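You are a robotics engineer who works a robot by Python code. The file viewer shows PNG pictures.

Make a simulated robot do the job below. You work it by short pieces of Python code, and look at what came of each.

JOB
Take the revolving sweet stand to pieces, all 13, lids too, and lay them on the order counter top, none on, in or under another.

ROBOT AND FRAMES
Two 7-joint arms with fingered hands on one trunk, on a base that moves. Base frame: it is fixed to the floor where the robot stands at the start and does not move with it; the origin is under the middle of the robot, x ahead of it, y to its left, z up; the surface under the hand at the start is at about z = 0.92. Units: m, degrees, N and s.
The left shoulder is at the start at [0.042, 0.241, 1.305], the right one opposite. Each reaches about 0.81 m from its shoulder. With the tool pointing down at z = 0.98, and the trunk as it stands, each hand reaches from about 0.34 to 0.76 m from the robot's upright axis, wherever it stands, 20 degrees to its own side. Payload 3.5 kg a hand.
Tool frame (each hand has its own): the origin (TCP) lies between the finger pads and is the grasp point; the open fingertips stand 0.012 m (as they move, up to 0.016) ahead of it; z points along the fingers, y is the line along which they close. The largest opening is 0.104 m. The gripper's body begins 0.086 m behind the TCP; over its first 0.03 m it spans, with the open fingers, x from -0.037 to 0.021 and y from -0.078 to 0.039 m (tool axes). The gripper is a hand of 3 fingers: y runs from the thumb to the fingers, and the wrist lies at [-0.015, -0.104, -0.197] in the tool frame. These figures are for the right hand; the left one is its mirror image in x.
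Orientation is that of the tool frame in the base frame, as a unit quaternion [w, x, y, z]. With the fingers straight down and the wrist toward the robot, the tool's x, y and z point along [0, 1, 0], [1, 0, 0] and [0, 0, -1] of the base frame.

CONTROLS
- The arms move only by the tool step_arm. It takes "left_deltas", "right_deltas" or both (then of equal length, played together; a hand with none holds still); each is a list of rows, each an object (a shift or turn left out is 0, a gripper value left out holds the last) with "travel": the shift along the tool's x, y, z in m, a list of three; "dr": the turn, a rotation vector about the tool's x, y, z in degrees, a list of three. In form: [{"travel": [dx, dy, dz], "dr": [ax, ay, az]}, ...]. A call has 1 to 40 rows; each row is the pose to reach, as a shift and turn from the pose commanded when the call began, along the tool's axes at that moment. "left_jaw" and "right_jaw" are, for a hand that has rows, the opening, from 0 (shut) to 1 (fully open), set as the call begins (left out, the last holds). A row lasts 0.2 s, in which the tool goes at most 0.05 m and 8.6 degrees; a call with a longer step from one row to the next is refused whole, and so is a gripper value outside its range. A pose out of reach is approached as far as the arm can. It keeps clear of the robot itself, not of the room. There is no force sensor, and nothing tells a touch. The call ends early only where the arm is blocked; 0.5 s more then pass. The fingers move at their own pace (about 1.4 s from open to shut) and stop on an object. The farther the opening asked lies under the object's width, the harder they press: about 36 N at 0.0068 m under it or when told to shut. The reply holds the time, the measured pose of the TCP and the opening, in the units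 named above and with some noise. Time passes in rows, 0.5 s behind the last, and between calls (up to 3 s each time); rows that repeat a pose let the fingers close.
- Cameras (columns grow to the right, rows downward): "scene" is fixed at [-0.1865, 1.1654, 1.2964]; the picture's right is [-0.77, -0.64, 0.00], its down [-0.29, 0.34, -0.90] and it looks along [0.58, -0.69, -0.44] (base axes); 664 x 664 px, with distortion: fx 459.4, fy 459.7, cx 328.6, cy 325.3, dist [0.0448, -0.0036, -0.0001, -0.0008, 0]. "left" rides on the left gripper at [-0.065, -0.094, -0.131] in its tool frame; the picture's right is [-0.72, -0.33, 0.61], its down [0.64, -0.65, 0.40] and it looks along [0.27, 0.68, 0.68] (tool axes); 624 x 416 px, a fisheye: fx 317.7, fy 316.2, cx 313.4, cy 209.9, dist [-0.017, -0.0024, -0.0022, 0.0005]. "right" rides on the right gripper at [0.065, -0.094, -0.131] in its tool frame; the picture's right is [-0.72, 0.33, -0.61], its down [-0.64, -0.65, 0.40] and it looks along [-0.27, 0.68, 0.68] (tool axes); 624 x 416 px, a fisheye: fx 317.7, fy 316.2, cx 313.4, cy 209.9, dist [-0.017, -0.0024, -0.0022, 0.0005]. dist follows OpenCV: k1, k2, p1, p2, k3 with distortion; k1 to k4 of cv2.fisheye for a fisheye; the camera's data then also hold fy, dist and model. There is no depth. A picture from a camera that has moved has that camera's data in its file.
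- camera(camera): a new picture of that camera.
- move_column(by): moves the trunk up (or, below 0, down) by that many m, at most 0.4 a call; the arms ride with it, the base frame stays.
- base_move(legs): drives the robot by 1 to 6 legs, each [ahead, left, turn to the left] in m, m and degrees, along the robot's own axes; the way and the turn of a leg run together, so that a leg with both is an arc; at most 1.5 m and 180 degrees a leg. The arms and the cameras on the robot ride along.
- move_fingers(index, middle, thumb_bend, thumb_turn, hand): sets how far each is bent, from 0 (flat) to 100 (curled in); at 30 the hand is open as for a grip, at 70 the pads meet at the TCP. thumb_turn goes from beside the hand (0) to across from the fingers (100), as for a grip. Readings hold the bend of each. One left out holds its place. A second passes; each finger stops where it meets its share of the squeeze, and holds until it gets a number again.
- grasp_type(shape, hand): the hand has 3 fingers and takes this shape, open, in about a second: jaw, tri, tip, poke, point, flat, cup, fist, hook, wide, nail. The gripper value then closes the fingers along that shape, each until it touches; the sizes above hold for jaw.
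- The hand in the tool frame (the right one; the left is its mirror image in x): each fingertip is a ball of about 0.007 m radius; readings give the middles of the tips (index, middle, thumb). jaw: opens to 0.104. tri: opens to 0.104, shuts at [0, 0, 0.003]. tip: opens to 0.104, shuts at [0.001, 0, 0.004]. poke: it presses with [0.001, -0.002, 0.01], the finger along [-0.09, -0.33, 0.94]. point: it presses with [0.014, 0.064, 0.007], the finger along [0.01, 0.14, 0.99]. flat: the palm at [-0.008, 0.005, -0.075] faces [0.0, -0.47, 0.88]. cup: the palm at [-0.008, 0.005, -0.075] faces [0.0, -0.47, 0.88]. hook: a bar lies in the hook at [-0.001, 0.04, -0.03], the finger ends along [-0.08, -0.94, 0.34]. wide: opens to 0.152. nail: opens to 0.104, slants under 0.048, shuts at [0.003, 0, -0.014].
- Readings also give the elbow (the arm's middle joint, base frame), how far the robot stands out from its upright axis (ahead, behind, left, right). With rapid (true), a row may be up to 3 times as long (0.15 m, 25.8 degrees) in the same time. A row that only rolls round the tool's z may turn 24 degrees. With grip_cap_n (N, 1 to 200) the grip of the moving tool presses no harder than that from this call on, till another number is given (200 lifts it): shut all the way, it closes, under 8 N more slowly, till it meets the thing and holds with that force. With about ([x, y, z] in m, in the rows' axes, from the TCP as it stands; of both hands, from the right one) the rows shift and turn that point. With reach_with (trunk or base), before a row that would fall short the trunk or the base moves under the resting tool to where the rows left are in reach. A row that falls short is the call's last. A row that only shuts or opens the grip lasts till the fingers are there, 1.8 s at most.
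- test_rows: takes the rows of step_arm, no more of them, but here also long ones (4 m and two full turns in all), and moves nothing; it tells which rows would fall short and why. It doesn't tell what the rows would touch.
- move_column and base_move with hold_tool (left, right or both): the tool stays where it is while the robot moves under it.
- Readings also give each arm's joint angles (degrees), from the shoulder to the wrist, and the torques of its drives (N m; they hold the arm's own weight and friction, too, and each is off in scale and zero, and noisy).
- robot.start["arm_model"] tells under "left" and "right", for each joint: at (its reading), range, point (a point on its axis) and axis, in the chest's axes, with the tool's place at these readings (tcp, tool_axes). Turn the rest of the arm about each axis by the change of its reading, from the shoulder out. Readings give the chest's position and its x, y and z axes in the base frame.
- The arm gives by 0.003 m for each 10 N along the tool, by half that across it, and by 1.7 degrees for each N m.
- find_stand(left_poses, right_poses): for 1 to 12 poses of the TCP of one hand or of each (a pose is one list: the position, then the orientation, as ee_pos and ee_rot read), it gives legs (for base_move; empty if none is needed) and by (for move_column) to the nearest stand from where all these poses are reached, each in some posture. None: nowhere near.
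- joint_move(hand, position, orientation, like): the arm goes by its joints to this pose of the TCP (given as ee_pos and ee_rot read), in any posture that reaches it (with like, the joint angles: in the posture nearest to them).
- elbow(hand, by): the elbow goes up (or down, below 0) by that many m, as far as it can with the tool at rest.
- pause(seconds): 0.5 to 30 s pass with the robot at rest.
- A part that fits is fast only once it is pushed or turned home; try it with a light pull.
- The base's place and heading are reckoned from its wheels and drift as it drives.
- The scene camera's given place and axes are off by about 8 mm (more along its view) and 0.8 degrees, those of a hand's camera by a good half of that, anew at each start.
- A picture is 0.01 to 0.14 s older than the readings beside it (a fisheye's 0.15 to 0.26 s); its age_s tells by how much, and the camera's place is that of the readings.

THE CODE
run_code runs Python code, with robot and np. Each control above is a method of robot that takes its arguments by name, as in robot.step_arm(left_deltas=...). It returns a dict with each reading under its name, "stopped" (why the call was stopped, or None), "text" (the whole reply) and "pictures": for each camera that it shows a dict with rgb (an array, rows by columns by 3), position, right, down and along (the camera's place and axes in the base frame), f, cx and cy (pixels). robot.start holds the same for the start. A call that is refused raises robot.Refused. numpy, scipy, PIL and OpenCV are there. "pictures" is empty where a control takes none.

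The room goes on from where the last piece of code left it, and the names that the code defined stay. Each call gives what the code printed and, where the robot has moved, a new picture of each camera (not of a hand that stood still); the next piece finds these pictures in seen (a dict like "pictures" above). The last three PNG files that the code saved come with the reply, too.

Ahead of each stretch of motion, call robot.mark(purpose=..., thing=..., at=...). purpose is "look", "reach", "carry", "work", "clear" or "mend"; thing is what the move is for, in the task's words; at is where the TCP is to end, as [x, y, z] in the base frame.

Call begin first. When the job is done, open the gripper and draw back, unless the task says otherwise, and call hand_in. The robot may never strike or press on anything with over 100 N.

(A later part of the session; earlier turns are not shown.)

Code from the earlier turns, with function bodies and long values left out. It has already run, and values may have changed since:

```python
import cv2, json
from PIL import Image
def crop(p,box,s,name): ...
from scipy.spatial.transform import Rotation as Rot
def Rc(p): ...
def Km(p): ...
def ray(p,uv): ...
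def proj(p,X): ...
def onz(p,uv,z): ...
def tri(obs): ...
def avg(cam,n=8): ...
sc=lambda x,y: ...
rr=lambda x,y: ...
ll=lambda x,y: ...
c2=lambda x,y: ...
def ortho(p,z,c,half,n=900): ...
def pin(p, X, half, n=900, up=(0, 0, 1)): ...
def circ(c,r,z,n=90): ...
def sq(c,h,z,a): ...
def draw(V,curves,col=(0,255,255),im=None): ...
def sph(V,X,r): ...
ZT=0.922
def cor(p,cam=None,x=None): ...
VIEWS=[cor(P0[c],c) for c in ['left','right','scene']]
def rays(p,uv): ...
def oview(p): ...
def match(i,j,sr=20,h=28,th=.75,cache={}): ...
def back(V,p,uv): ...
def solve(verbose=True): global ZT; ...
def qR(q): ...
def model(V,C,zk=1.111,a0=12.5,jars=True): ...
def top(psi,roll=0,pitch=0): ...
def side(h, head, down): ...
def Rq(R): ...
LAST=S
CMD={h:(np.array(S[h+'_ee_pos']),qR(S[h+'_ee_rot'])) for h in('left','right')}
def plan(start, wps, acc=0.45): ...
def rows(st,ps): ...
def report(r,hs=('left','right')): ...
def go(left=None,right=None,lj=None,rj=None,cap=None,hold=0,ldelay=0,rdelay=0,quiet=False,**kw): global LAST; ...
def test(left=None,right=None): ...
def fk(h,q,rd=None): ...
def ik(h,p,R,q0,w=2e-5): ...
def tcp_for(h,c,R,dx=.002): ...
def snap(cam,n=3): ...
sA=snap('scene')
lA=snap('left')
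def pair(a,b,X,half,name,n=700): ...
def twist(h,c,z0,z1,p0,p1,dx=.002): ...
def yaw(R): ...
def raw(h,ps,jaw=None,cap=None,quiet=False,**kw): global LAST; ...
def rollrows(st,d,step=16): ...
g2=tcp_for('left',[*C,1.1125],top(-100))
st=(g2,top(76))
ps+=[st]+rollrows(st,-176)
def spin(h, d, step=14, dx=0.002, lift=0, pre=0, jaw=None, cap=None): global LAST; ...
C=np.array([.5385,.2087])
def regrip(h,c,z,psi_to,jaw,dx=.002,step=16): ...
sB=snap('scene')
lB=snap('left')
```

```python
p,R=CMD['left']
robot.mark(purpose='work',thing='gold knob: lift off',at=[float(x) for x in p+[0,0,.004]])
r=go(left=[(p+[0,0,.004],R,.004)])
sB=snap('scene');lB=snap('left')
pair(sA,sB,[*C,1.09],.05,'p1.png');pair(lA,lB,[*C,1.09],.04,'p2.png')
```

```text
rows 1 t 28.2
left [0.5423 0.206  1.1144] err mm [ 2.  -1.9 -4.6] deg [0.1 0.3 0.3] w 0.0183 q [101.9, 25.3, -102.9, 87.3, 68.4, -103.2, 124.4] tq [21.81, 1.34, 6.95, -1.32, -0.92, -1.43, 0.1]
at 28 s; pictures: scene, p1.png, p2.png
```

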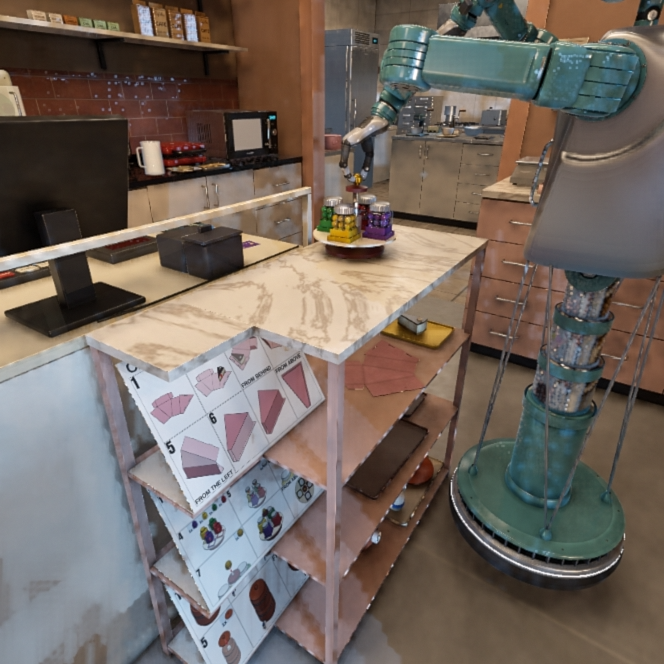

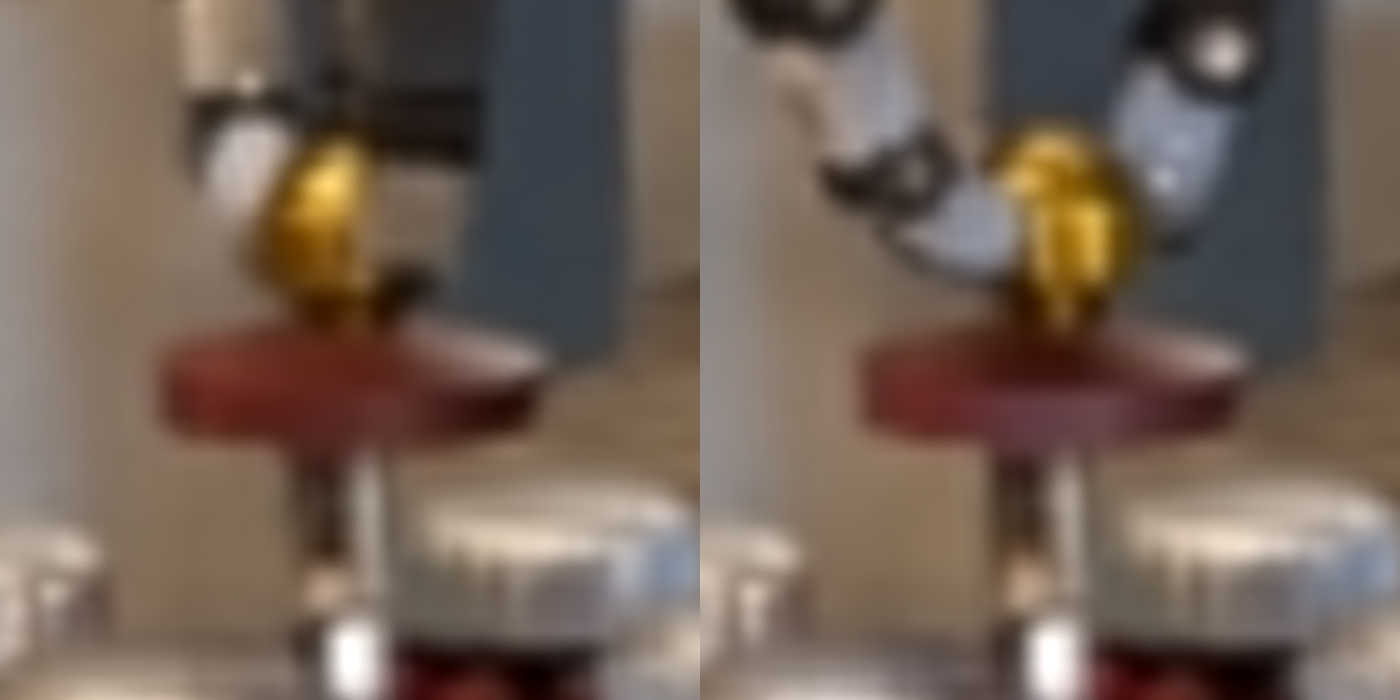

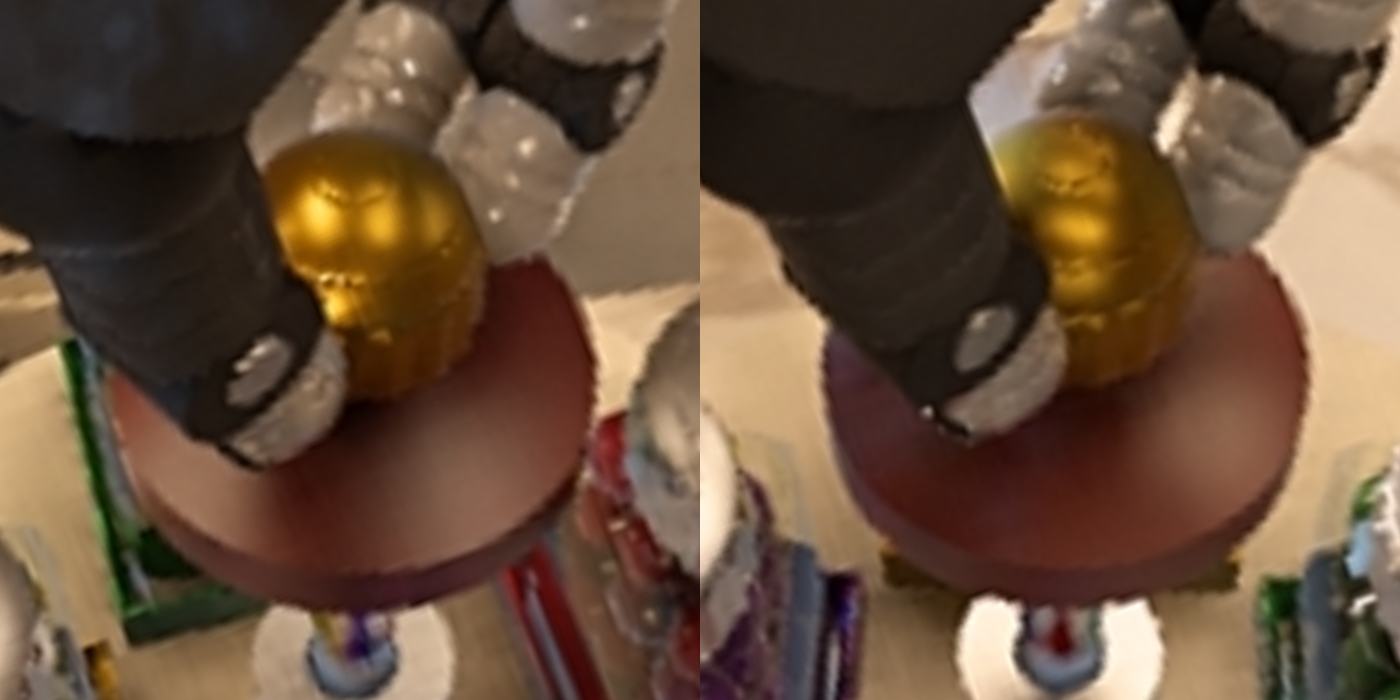

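```python
robot.mark(purpose='work',thing='gold knob: unscrew',at=[float(C[0]),float(C[1]),1.115])
regrip('left',C,1.112,-105,.42)
s3=snap('scene',8);l3=snap('left',6)
pair(cor(VIEWS[2]),s3,[*C,1.1],.03,'p1.png');pair(cor(VIEWS[3]),l3,[*C,1.1],.03,'p2.png')
def prof(p,X,half=.03,n=300):
    im=pin(p,X,half,n)['rgb'].astype(float);c=im[:,n//2-15:n//2+15].mean(1);return c
for p in (cor(VIEWS[2]),s3):
    c=prof(p,[*C,1.1]);y=c[:,0]-c[:,2];print(np.round(y[20:80:4]))
```

```text
rows 14 t 31.5
left [0.5365 0.21   1.1121] err mm [-0.1  0.8  0.1] deg [-0.1  0.  -0.1] w 0.0437 q [90.7, 32.8, -86.8, 54.2, 124.1, -86.6, -84.9] tq [17.23, 0.89, 4.25, 0.49, 0.38, 0.1, 0.11]
[-14. -10.  -6.   3.  13.  23.  39.  55.  69.  87. 100. 109. 120. 125.
 127.]
[-10.  -5.   0.  11.  23.  34.  51.  66.  79.  95. 106. 113. 121. 126.
 128.]
at 31 s; pictures: scene, left, p1.png, p2.png
```

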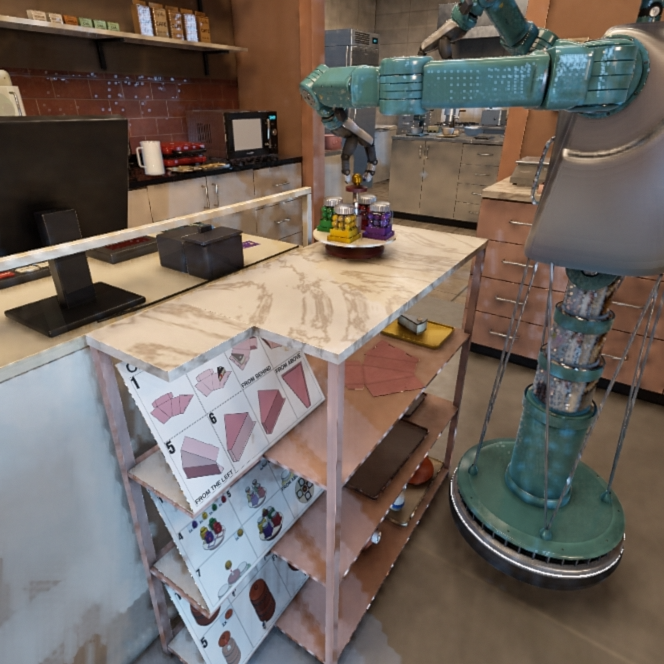

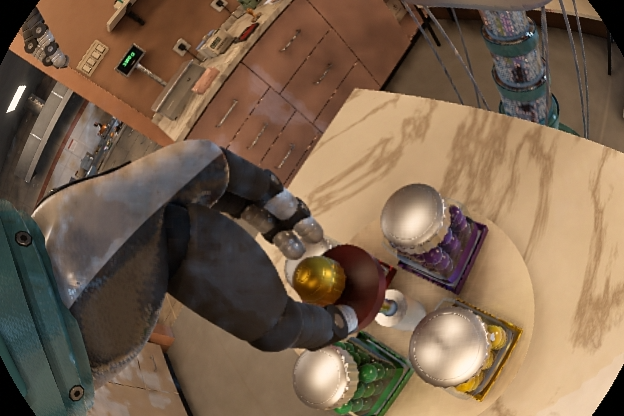

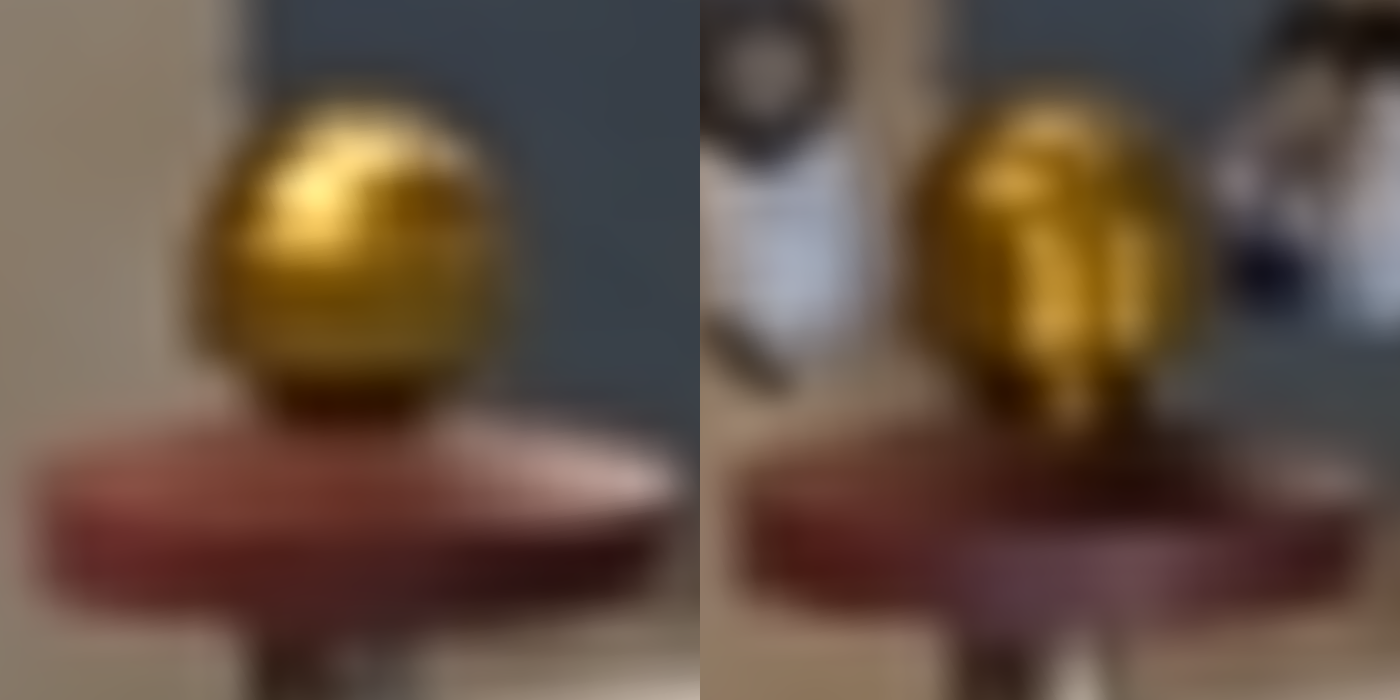

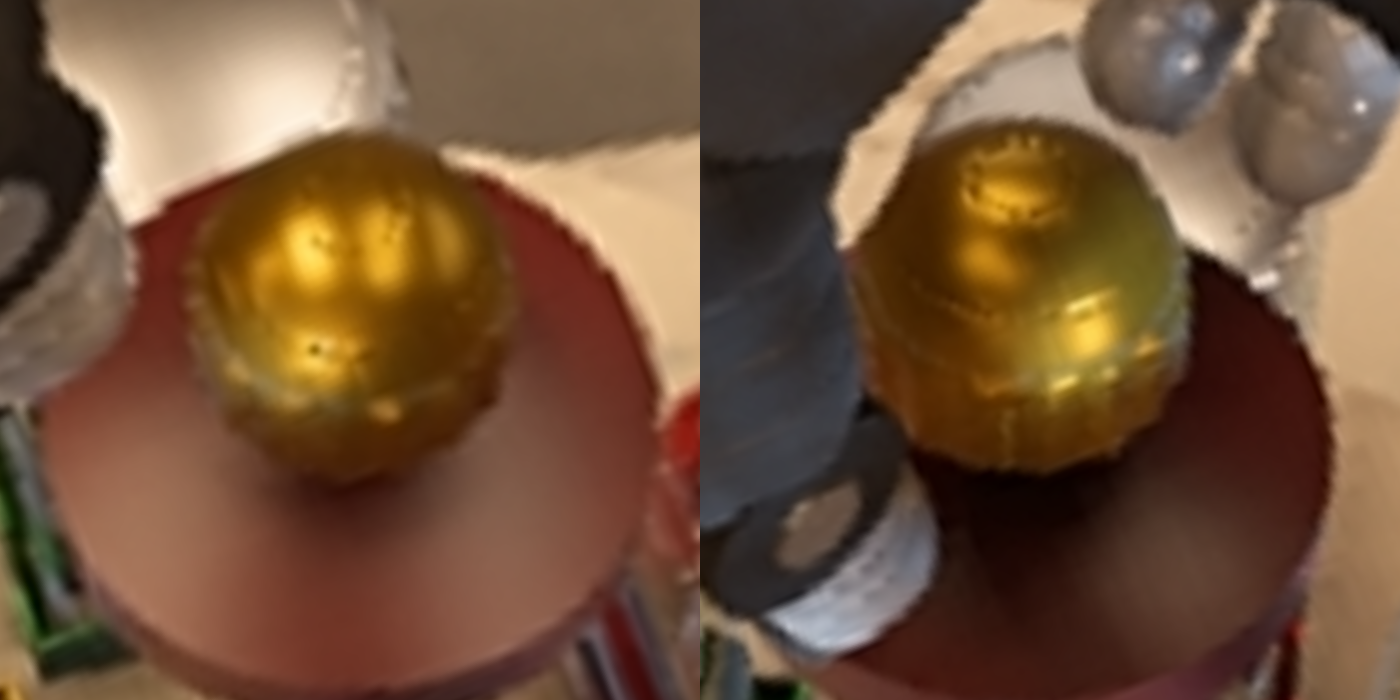

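```python
ims=[]
for p in (lA,lB,l3):
    V=pin(p,[*C,1.098],.034,640);im=V['rgb']
    im=np.clip(255*(im/255.)**.7,0,255).astype(np.uint8)
    for y in range(0,640,40): cv2.line(im,(0,y),(18,y),(0,255,255),1);cv2.putText(im,str(y),(20,y+4),0,.4,(0,255,255))
    ims.append(im)
Image.fromarray(np.hstack(ims)).save('q1.png')
```

```text
at 31 s; pictures: q1.png
```

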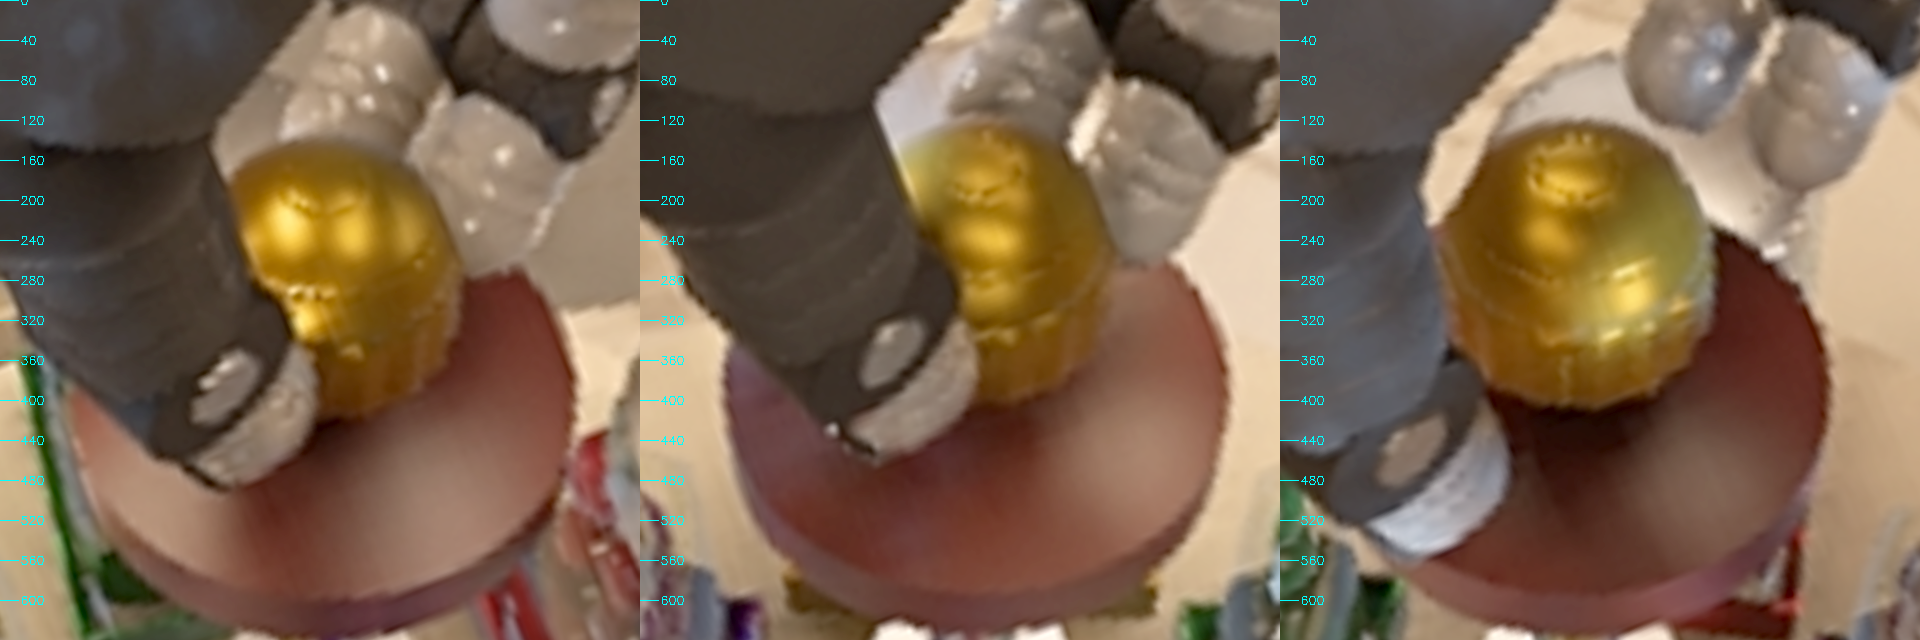

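```python
robot.mark(purpose='work',thing='gold knob: unscrew',at=[float(C[0]),float(C[1]),1.116])
go(left=[],lj=0,cap=20)
r=spin('left',180,step=15,lift=.004)
sB=snap('scene');l4=snap('left')
def strip(ps,name,X=None,half=.034):
    ims=[]
    for p in ps:
        V=pin(p,[*C,1.098] if X is None else X,half,640);im=np.clip(255*(V['rgb']/255.)**.7,0,255).astype(np.uint8)
        for y in range(0,640,40): cv2.line(im,(0,y),(18,y),(0,255,255),1);cv2.putText(im,str(y),(20,y+4),0,.4,(0,255,255))
        ims.append(im)
    Image.fromarray(np.hstack(ims)).save(name)
strip([lB,l4,sB],'q1.png')
```

```text
rows 1 t 33.1
left [0.5364 0.21   1.1125] err mm [-0.2  0.8  0.5] deg [-0.1 -0.1  0.1] w 0.0185 q [90.8, 32.9, -86.8, 54.3, 124.1, -86.4, -84.7] tq [16.26, 1.39, 4.32, -0.01, 0.42, -0.07, 0.14]
rows 14 t 36.4
left [0.5406 0.2072 1.1144] err mm [ 0.2 -1.  -1.6] deg [-0.  -0.1  0.3] w 0.016 q [102.7, 22.0, -105.7, 81.8, 73.4, -104.8, 131.9] tq [19.05, 0.59, 5.61, -1.64, -0.91, -0.2, 0.16]
at 36 s; pictures: scene, left, q1.png
```

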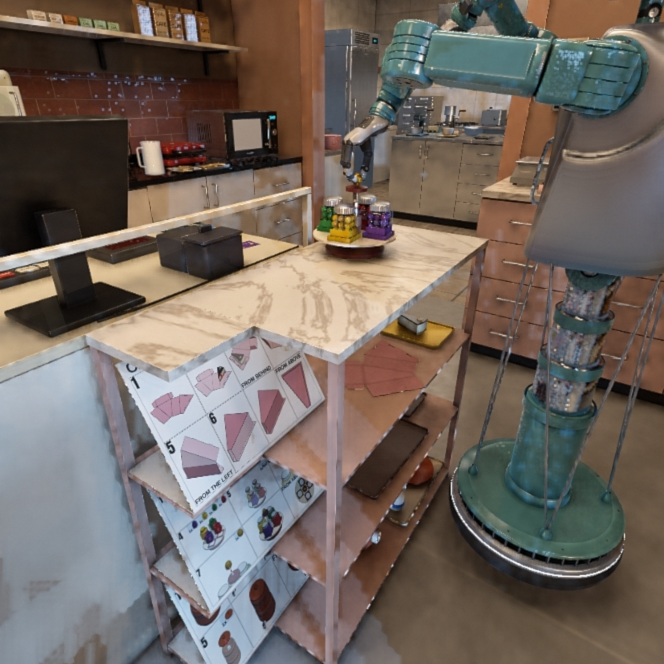

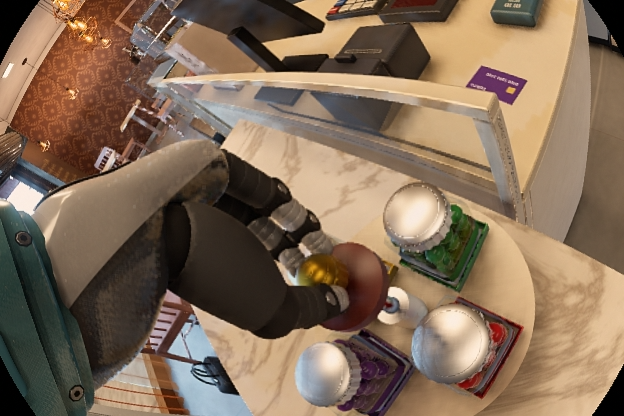

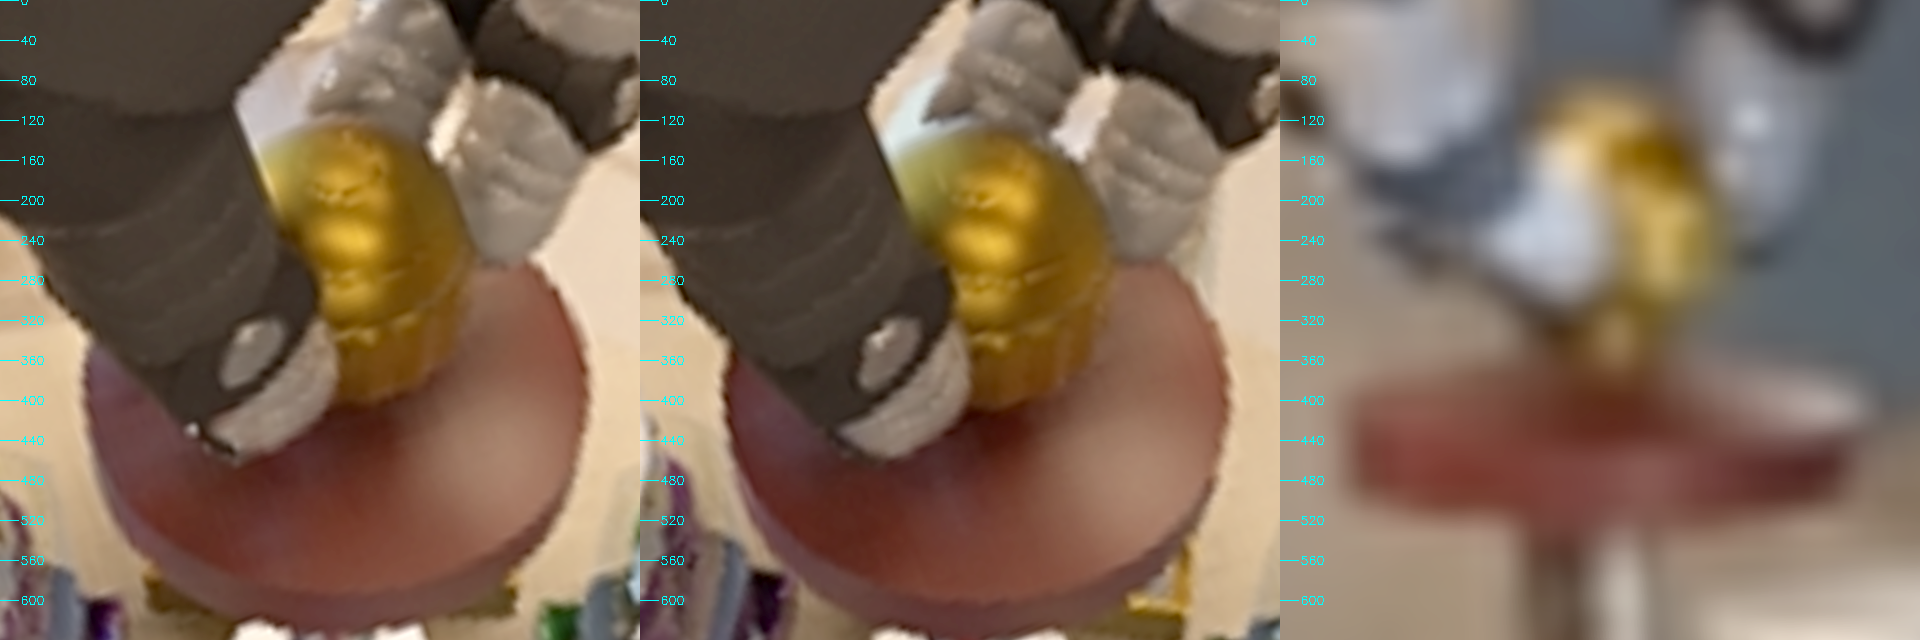

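```python
s4=snap('scene',12)
s0=cor(VIEWS[2])
np.set_printoptions(linewidth=200)
for nm,p in (('0',s0),('A',sA),('3',s3),('4',s4)):
    print(nm)
    a=p['rgb'].astype(float)
    print(' R col356-358',np.round(a[170:196,356:359,0].mean(1)).astype(int))
    print(' B col356-358',np.round(a[170:196,356:359,2].mean(1)).astype(int))
    print(' G col349-351',np.round(a[182:196,349:352,1].mean(1)).astype(int))
ims=[cv2.resize(p['rgb'][165:215,340:375],None,fx=13,fy=13,interpolation=cv2.INTER_NEAREST) for p in (s0,sA,s3,s4)]
Image.fromarray(np.hstack(ims)).save('q2.png')
```

```text
0
 R col356-358 [ 57  57  61  99 181 233 201 181 165 130 106 104 100  66  51  83 106 103  96  78  69  65  67  81  85  93]
 B col356-358 [ 74  71  60  64 102 120  74  47  35  14   7  16  24   4   1  30  47  41  39  31  31  33  39  59  66  77]
 G col349-351 [116 124 118  94  80  72  56  40  38  53 104 116 116 115]
A
 R col356-358 [ 49  50  48  53  98 147 170 165 152 136 125 117 106  70  72  85  91  91  91  97  94  91  97 112 125 133]
 B col356-358 [ 35  35  27  18  39  64  76  71  65  60  54  46  37   6  10  22  25  24  27  38  41  42  55  78  97 108]
 G col349-351 [ 99 104  99  72  56  52  45  36  34  49  96 107 107 107]
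3
 R col356-358 [ 57  59  68 107 157 145 146 138 154 163 167 168 130  96  87  66  52  47  56  88  94  92  97 111 130 140]
 B col356-358 [ 74  69  59  62  71  32  23  12  25  28  31  41  22  11  20  15  11  12  26  63  70  68  70  83 102 114]
 G col349-351 [101 106 102  76  60  53  43  34  33  50 106 118 118 117]
4
 R col356-358 [ 58  60  77 122 164 159 155 165 159 146 136 112  82  92  95  79  65  63  70  94  98  96 100 115 131 141]
 B col356-358 [ 73  66  58  62  67  49  58  89 102 100  92  65  27  30  33  24  14  12  18  41  45  45  55  78 101 113]
 G col349-351 [102 106 101  76  59  51  43  35  34  51 105 117 117 117]
at 36 s; pictures: q2.png
```

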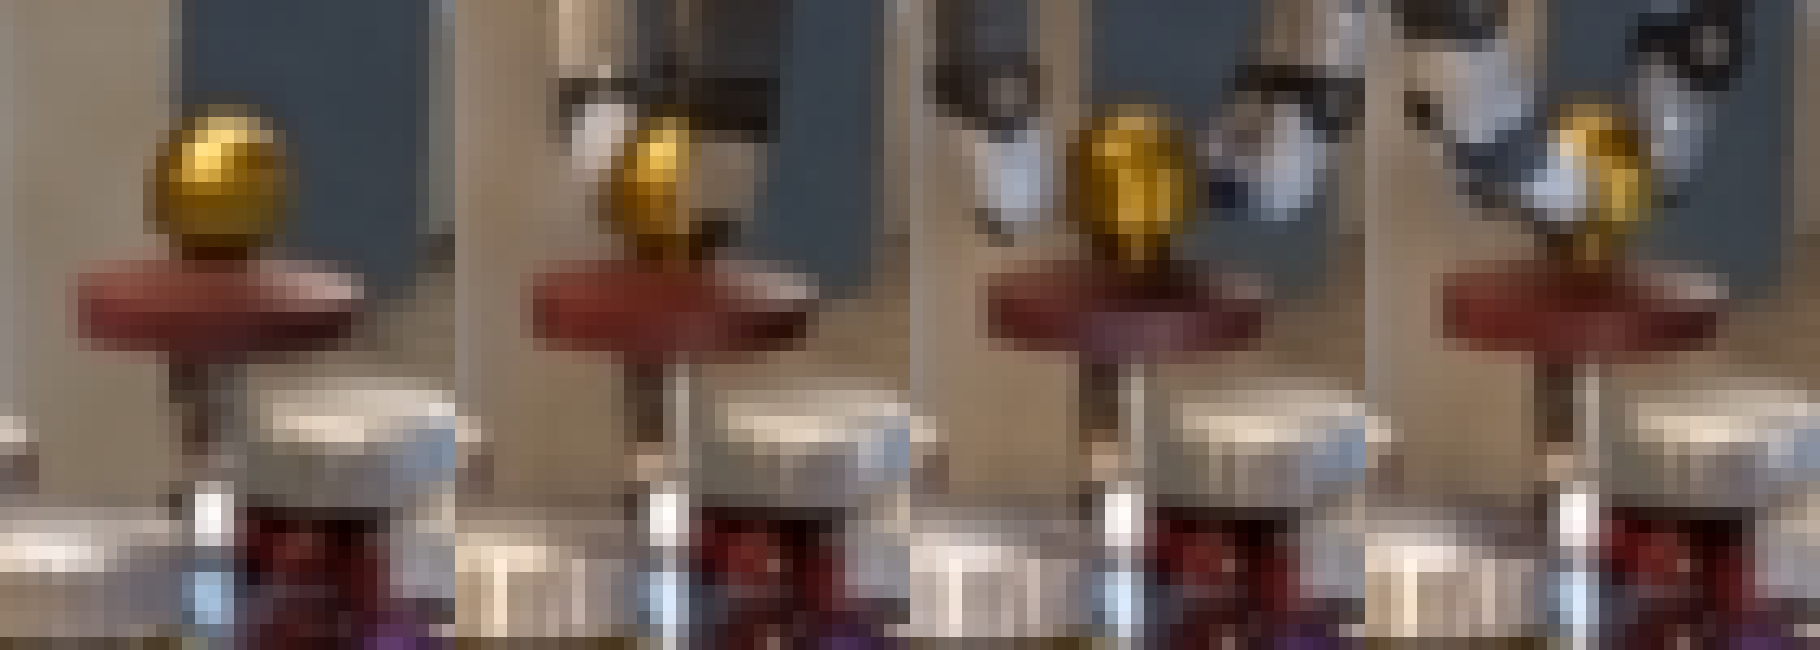

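```python
def knobz():
    a=snap('scene',8);v=a['rgb'].astype(float)[165:178,356:359,0].mean(1);print(np.round(v).astype(int));return a
robot.mark(purpose='work',thing='gold knob: unscrew',at=[float(C[0]),float(C[1]),1.115])
regrip('left',C,1.111,-105,.42)
go(left=[],lj=0,cap=20)
r=spin('left',180,step=15,lift=.0035)
s5=knobz();l5=snap('left')
strip([l4,l5,s5],'q1.png')
```

```text
rows 14 t 39.7
left [0.5363 0.2086 1.1114] err mm [-0.3 -0.6  0.4] deg [-0.4 -0.2 -0.2] w 0.0442 q [92.4, 32.8, -91.1, 53.9, 127.6, -85.1, -86.3] tq [17.16, -0.02, 4.08, -0.21, 0.38, 0.13, 0.13]
rows 1 t 41.3
left [0.5358 0.2087 1.1112] err mm [-0.8 -0.5  0.2] deg [-0.1 -0.2 -0.2] w 0.0186 q [92.5, 33.0, -91.1, 54.4, 127.4, -84.8, -85.9] tq [16.03, 0.62, 3.77, -0.56, 0.36, -0.02, 0.09]
rows 14 t 44.5
left [0.5411 0.2089 1.1139] err mm [ 0.7  0.7 -0.6] deg [0.  0.  0.1] w 0.0177 q [104.6, 21.0, -110.1, 81.2, 76.3, -101.5, 132.2] tq [18.84, -1.0, 6.09, -1.96, -0.42, -0.27, 0.13]
[ 56  56  56  55  55  55  60  90 146 162 139 142 147]
at 44 s; pictures: scene, q1.png
```

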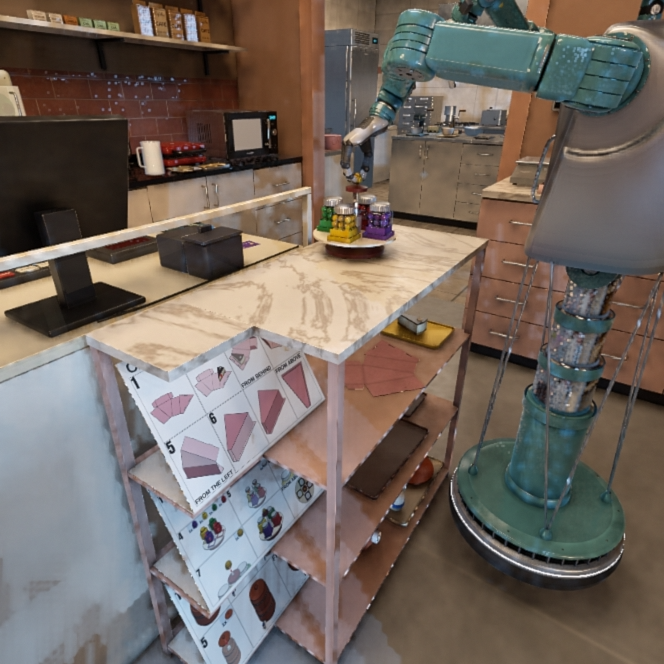

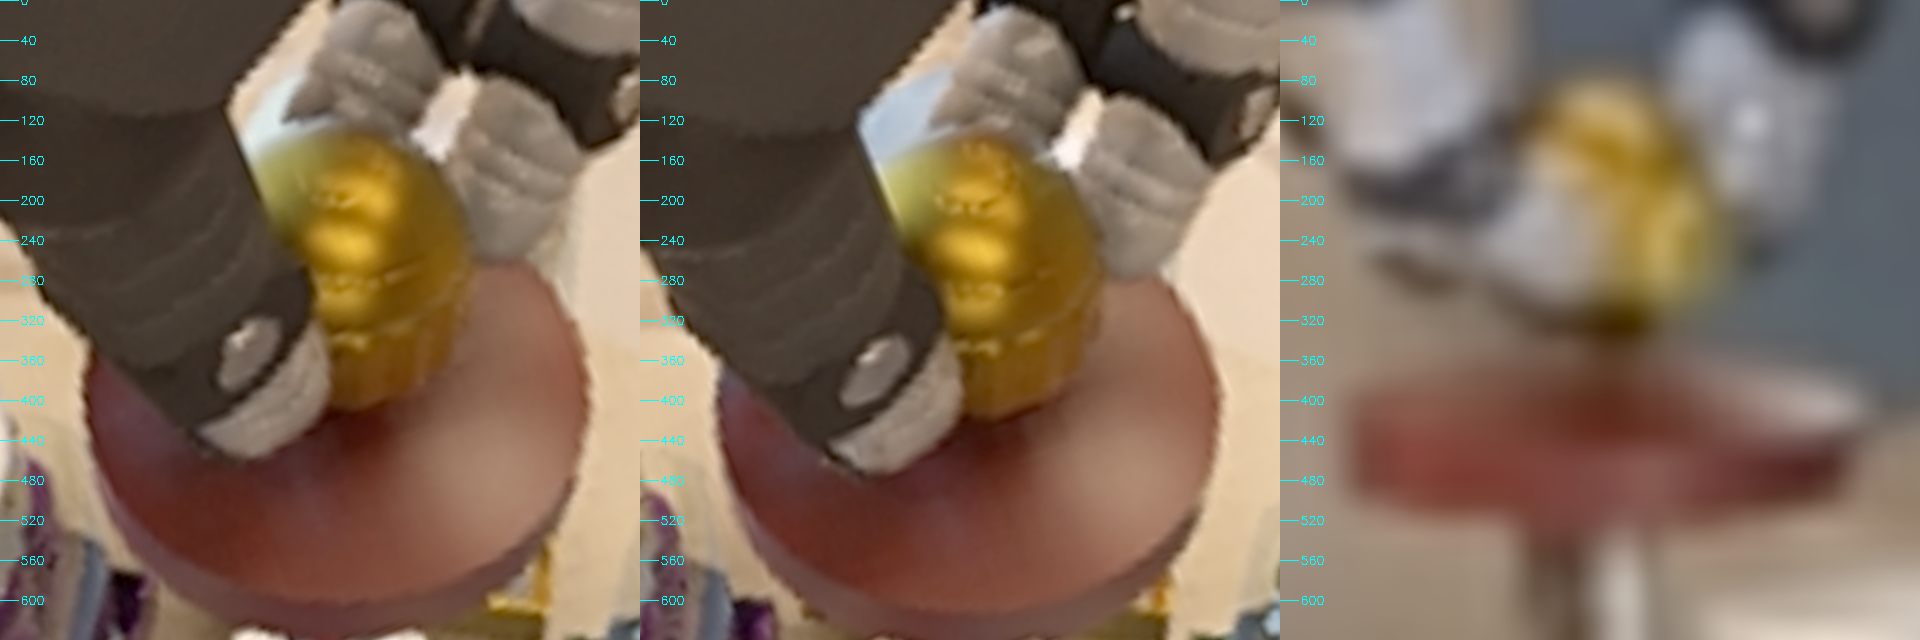

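```python
p,R=CMD['left']
robot.mark(purpose='work',thing='gold knob: lift off',at=[float(x) for x in p+[0,0,.003]])
r=go(left=[(p+[0,0,.003],R,.004)])
s6=knobz()
```

```text
rows 1 t 44.9
left [0.541  0.209  1.1144] err mm [ 0.6  0.8 -3.1] deg [ 0.   0.3 -0.2] w 0.0178 q [104.8, 21.0, -110.0, 81.4, 76.3, -101.6, 132.0] tq [22.53, 0.25, 7.35, -1.71, -0.75, -0.8, 0.12]
[ 59  59  59  58  58  58  61  90 144 160 138 142 148]
at 45 s; pictures: scene
```

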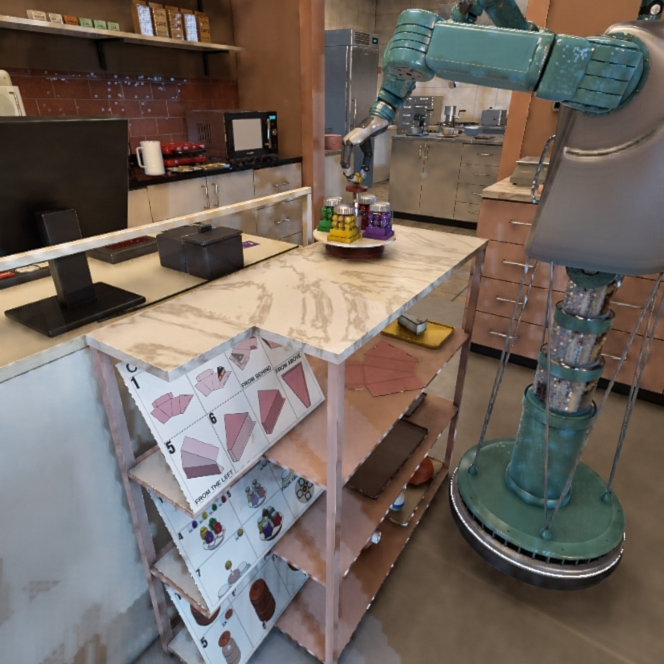

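```python
def knobtop():
    a=snap('scene',6);v=a['rgb'].astype(float)[165:178,356:359,0].mean(1);i=np.argmax(v>108)
    e=i-1+(108-v[i-1])/(v[i]-v[i-1]);print(np.round(v).astype(int),'rise mm',round((8.44-e)*2.65,1));return (8.44-e)*2.65
k0=knobtop()
robot.mark(purpose='work',thing='gold knob: unscrew',at=[float(C[0]),float(C[1]),1.117])
for it in range(2):
    regrip('left',C,1.109+k0/1000,-105,.42)
    go(left=[],lj=0,cap=20)
    r=spin('left',180,step=15,lift=.005)
    k1=knobtop();d=k1-k0;k0=k1
    if d>2: break
l5=snap('left');s5=snap('scene')
strip([l4,l5,s5],'q1.png')
```

```text
[ 59  59  58  58  58  58  62  90 144 160 139 142 148] rise mm 2.9
rows 14 t 48.2
left [0.5358 0.2083 1.1117] err mm [-0.8 -0.9 -0.2] deg [-0.2  0.1 -0.3] w 0.0451 q [93.7, 32.8, -93.4, 53.9, 129.4, -84.7, -86.6] tq [16.41, 0.02, 4.33, -0.8, 0.49, -0.02, 0.06]
rows 1 t 49.9
left [0.536  0.2082 1.1119] err mm [-0.6 -1.  -0. ] deg [ 0.   0.1 -0.1] w 0.0217 q [93.8, 32.8, -93.5, 54.1, 129.3, -84.6, -86.3] tq [16.2, 0.28, 4.1, -0.96, 0.48, -0.09, 0.08]
rows 14 t 53.1
left [0.5408 0.2077 1.1143] err mm [ 0.4 -0.5 -2.6] deg [-0.1 -0.1 -0.1] w 0.018 q [108.5, 19.8, -115.4, 81.5, 80.7, -98.1, 133.0] tq [18.57, 0.31, 5.05, -2.47, -0.37, -1.0, 0.06]
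[ 59  59  58  57  57  58  63  89 136 140 131 123 142] rise mm 2.8
rows 14 t 56.4
left [0.5367 0.2098 1.1114] err mm [ 0.1  0.6 -0.4] deg [-0.4  0.2 -0.2] w 0.0436 q [94.0, 32.7, -94.2, 53.7, 130.2, -84.5, -86.9] tq [16.84, 0.69, 4.24, -0.3, 0.47, 0.13, 0.11]
rows 1 t 58.0
left [0.5364 0.2098 1.111 ] err mm [-0.2  0.6 -0.8] deg [-0.1  0.2 -0.1] w 0.0216 q [94.0, 32.8, -94.3, 54.0, 130.1, -84.3, -86.6] tq [17.39, 0.48, 4.52, -0.83, 0.45, 0.05, 0.16]
rows 14 t 61.2
left [0.5402 0.2074 1.1143] err mm [-0.2 -0.8 -2.5] deg [-0.1  0.1  0.1] w 0.0173 q [107.9, 19.7, -115.5, 81.1, 80.4, -97.8, 132.9] tq [19.55, 0.66, 5.73, -2.38, -0.41, -0.91, 0.1]
[ 56  56  56  56  56  58  70 115 163 162 153 135 147] rise mm 4.2
at 61 s; pictures: scene, q1.png
```

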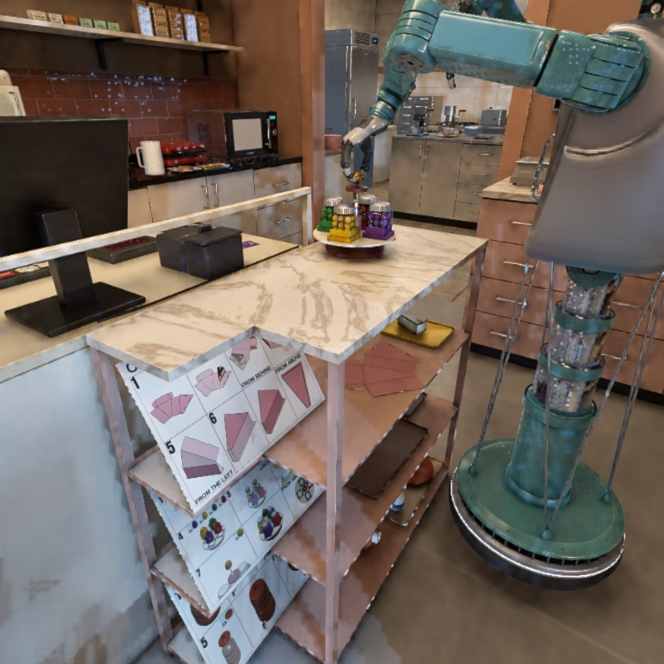

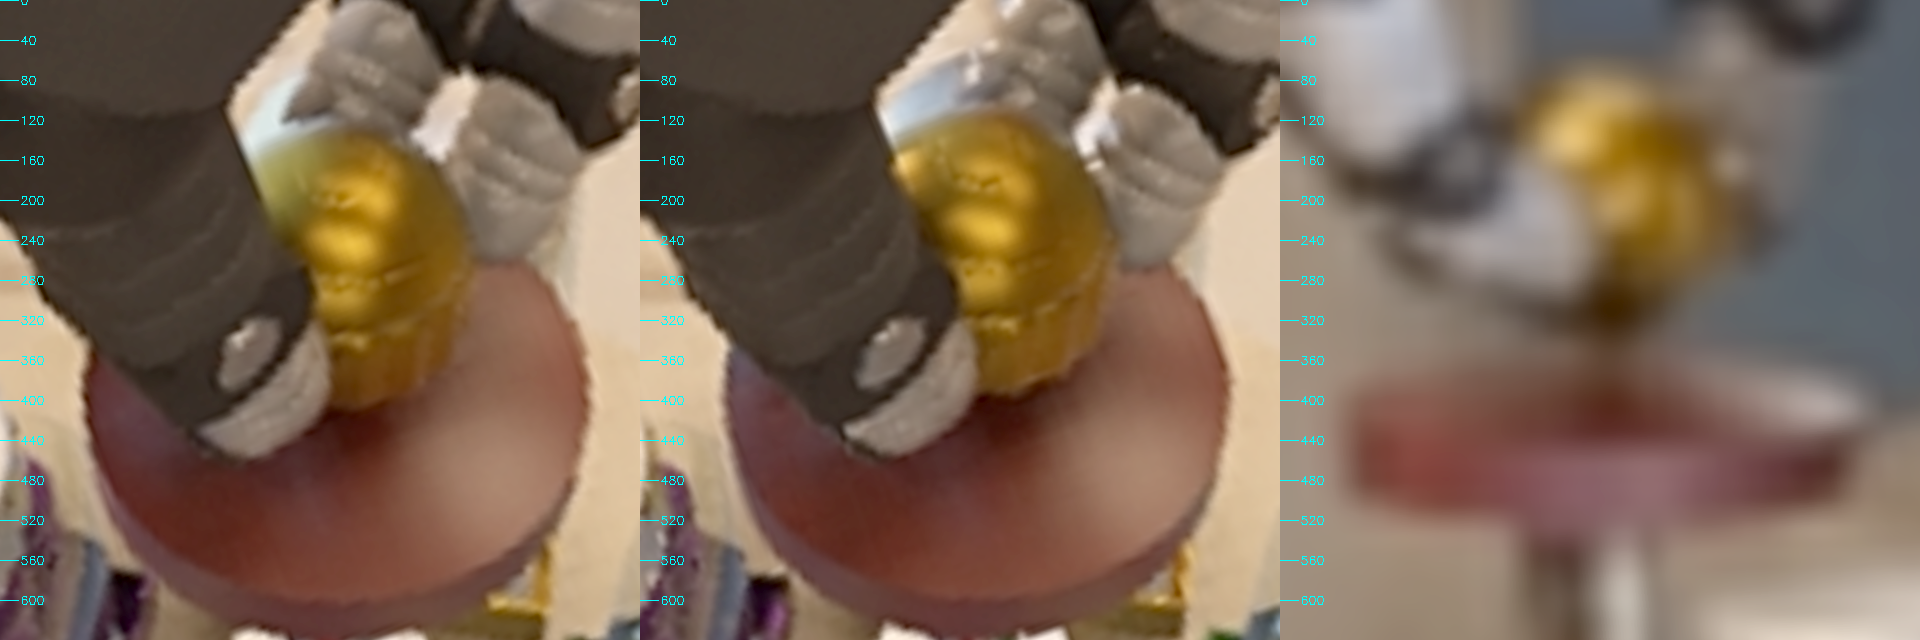

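```python
robot.mark(purpose='work',thing='gold knob: unscrew',at=[float(C[0]),float(C[1]),1.119])
for it in range(3):
    regrip('left',C,1.109+k0/1000,-105,.42,step=20)
    go(left=[],lj=0,cap=20,quiet=True)
    r=spin('left',180,step=18,lift=.005)
    k1=knobtop();d=k1-k0;k0=k1
    if d>2 or r['left_ee_pos'][2]-CMD['left'][0][2]>-.0008: break
l5=snap('left');s5=snap('scene')
strip([l4,l5,s5],'q1.png')
```

```text
rows 12 t 64.1
left [0.5368 0.2086 1.1131] err mm [ 0.2 -0.6 -0.1] deg [-0.2 -0.1 -0.1] w 0.0433 q [92.4, 33.0, -90.8, 54.3, 127.3, -85.1, -85.9] tq [17.36, -0.23, 3.75, -0.14, 0.4, 0.06, 0.12]
rows 12 t 68.8
left [0.5418 0.2064 1.1145] err mm [ 1.4 -1.8 -3.7] deg [-0.1  0.  -0.1] w 0.0184 q [99.0, 22.2, -102.3, 80.9, 69.8, -106.1, 130.8] tq [20.23, 0.19, 5.74, -1.69, -0.81, -1.2, 0.1]
[ 58  59  59  58  58  60  79 131 157 157 144 143 122] rise mm 5.0
rows 12 t 72.0
left [0.5371 0.2094 1.1147] err mm [0.5 0.2 0.7] deg [-0.2  0.  -0.2] w 0.0434 q [88.9, 32.0, -86.2, 52.4, 123.5, -86.4, -86.3] tq [17.08, 0.4, 3.91, -0.13, 0.45, -0.01, 0.11]
rows 12 t 76.5
left [0.5413 0.2082 1.1197] err mm [0.9 0.  0.7] deg [ 0.1 -0.1 -0.1] w 0.0186 q [98.8, 21.8, -103.6, 80.4, 70.0, -104.8, 131.0] tq [14.89, -0.05, 4.02, -1.17, -0.37, -0.25, 0.12]
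[ 57  57  58  64 100 156 177 169 149 133 140 116  96] rise mm 11.4
at 76 s; pictures: scene, right, left, q1.png
```

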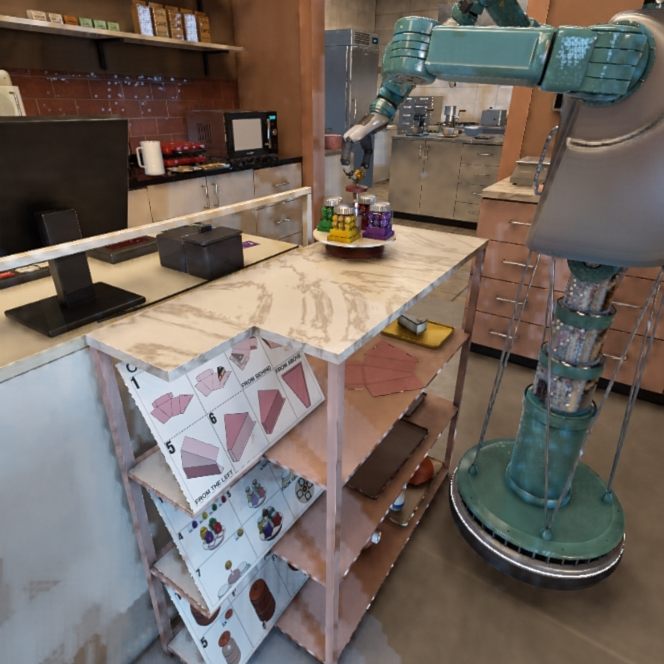

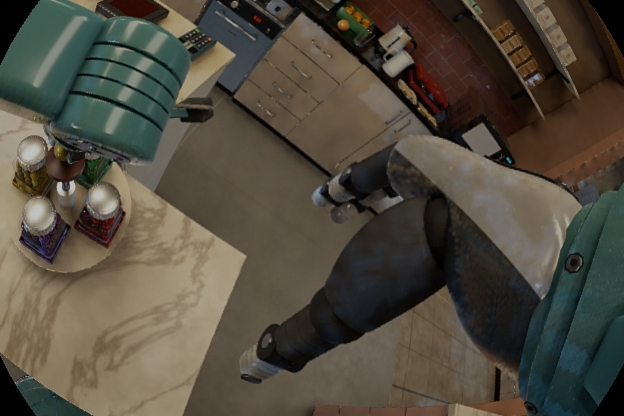

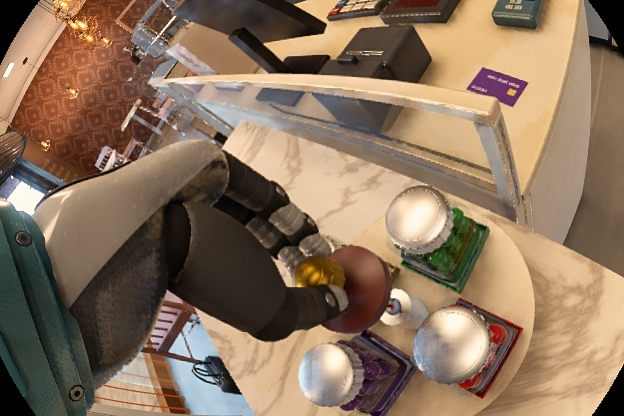

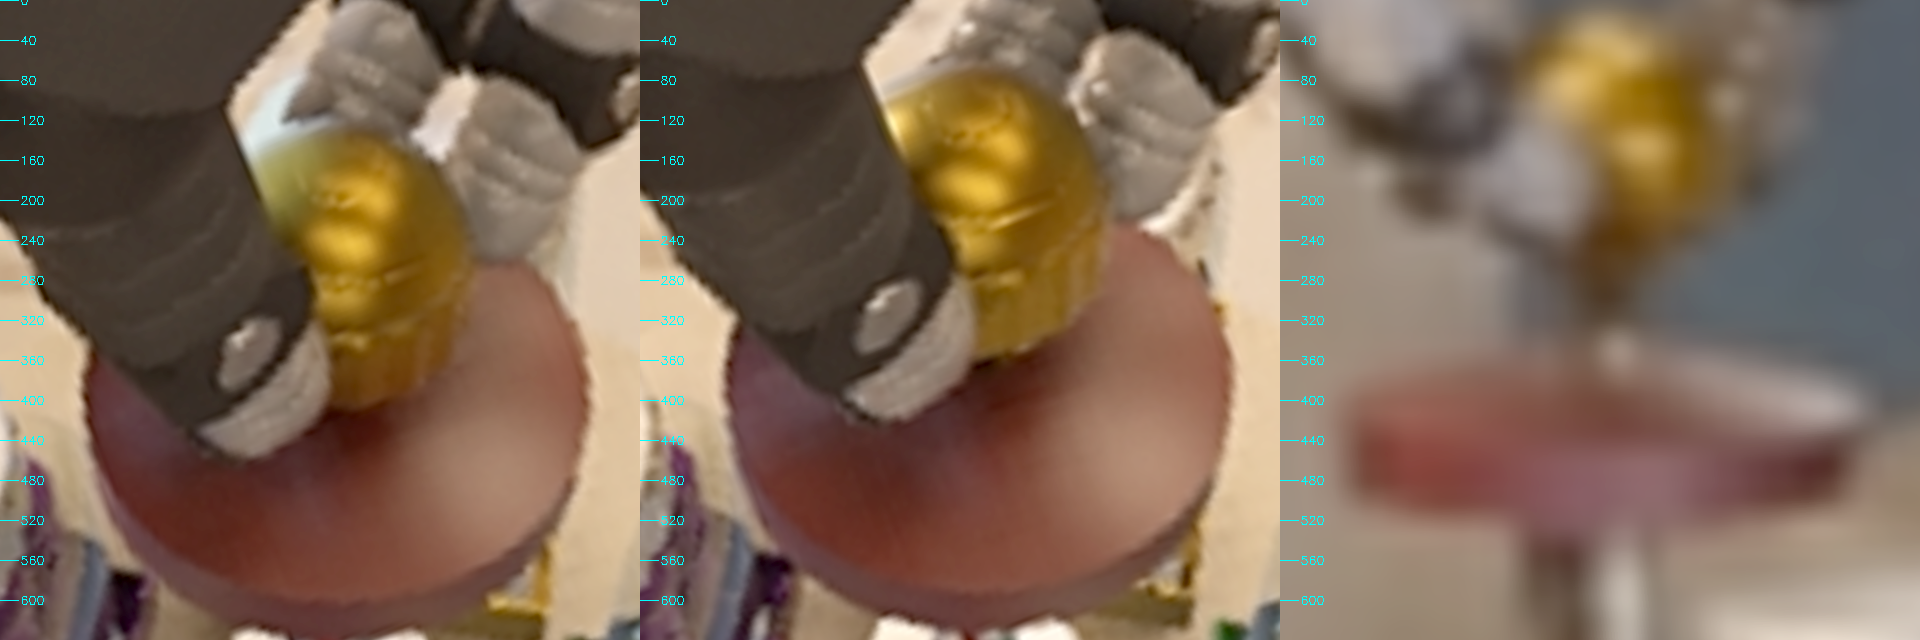

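```python
print(LAST['chest position'],LAST['trunk travel left (down, up)'])
p,R=CMD['left'];KN=np.array([.485,.38])
g=tcp_for('left',[*KN,ZT+.014],top(10))
robot.mark(purpose='carry',thing='gold knob to the counter top',at=[float(x) for x in g])
r=go(left=[(p+[0,0,.035],R,.015,.018),(np.r_[g[:2],1.14],top(15),.04,.06),(g+[0,0,.015],top(10),.03)])
s5=snap('scene',6);l5=snap('left')
X=np.r_[KN,ZT+.025]
V=pin(s5,X,.04,700);T=np.array(r['left_ee_pos'])+np.array(r['left_fingertips'])@CMD['left'][1].T
a=draw(V,[sph(V,t,.007) for t in T]+[circ(KN,.0065,ZT+.015),circ(KN,.0065,ZT)])
b=pin(s5,[*C,1.08],.04,700)['rgb']
Image.fromarray(np.hstack([a,b])).save('q1.png')
```

```text
[0.0166, 0.0007, 1.3396] [-0.427, 0.327]
rows 16 t 80.2
left [0.4866 0.3791 0.95  ] err mm [1.3 1.1 0.2] deg [-0.1  0.1 -0. ] w 0.0173 q [85.2, 64.6, -117.6, 100.8, 34.4, -40.8, 80.7] tq [11.07, 0.8, 5.01, -0.49, -0.24, 0.13, 0.16]
at 80 s; pictures: scene, left, q1.png
```

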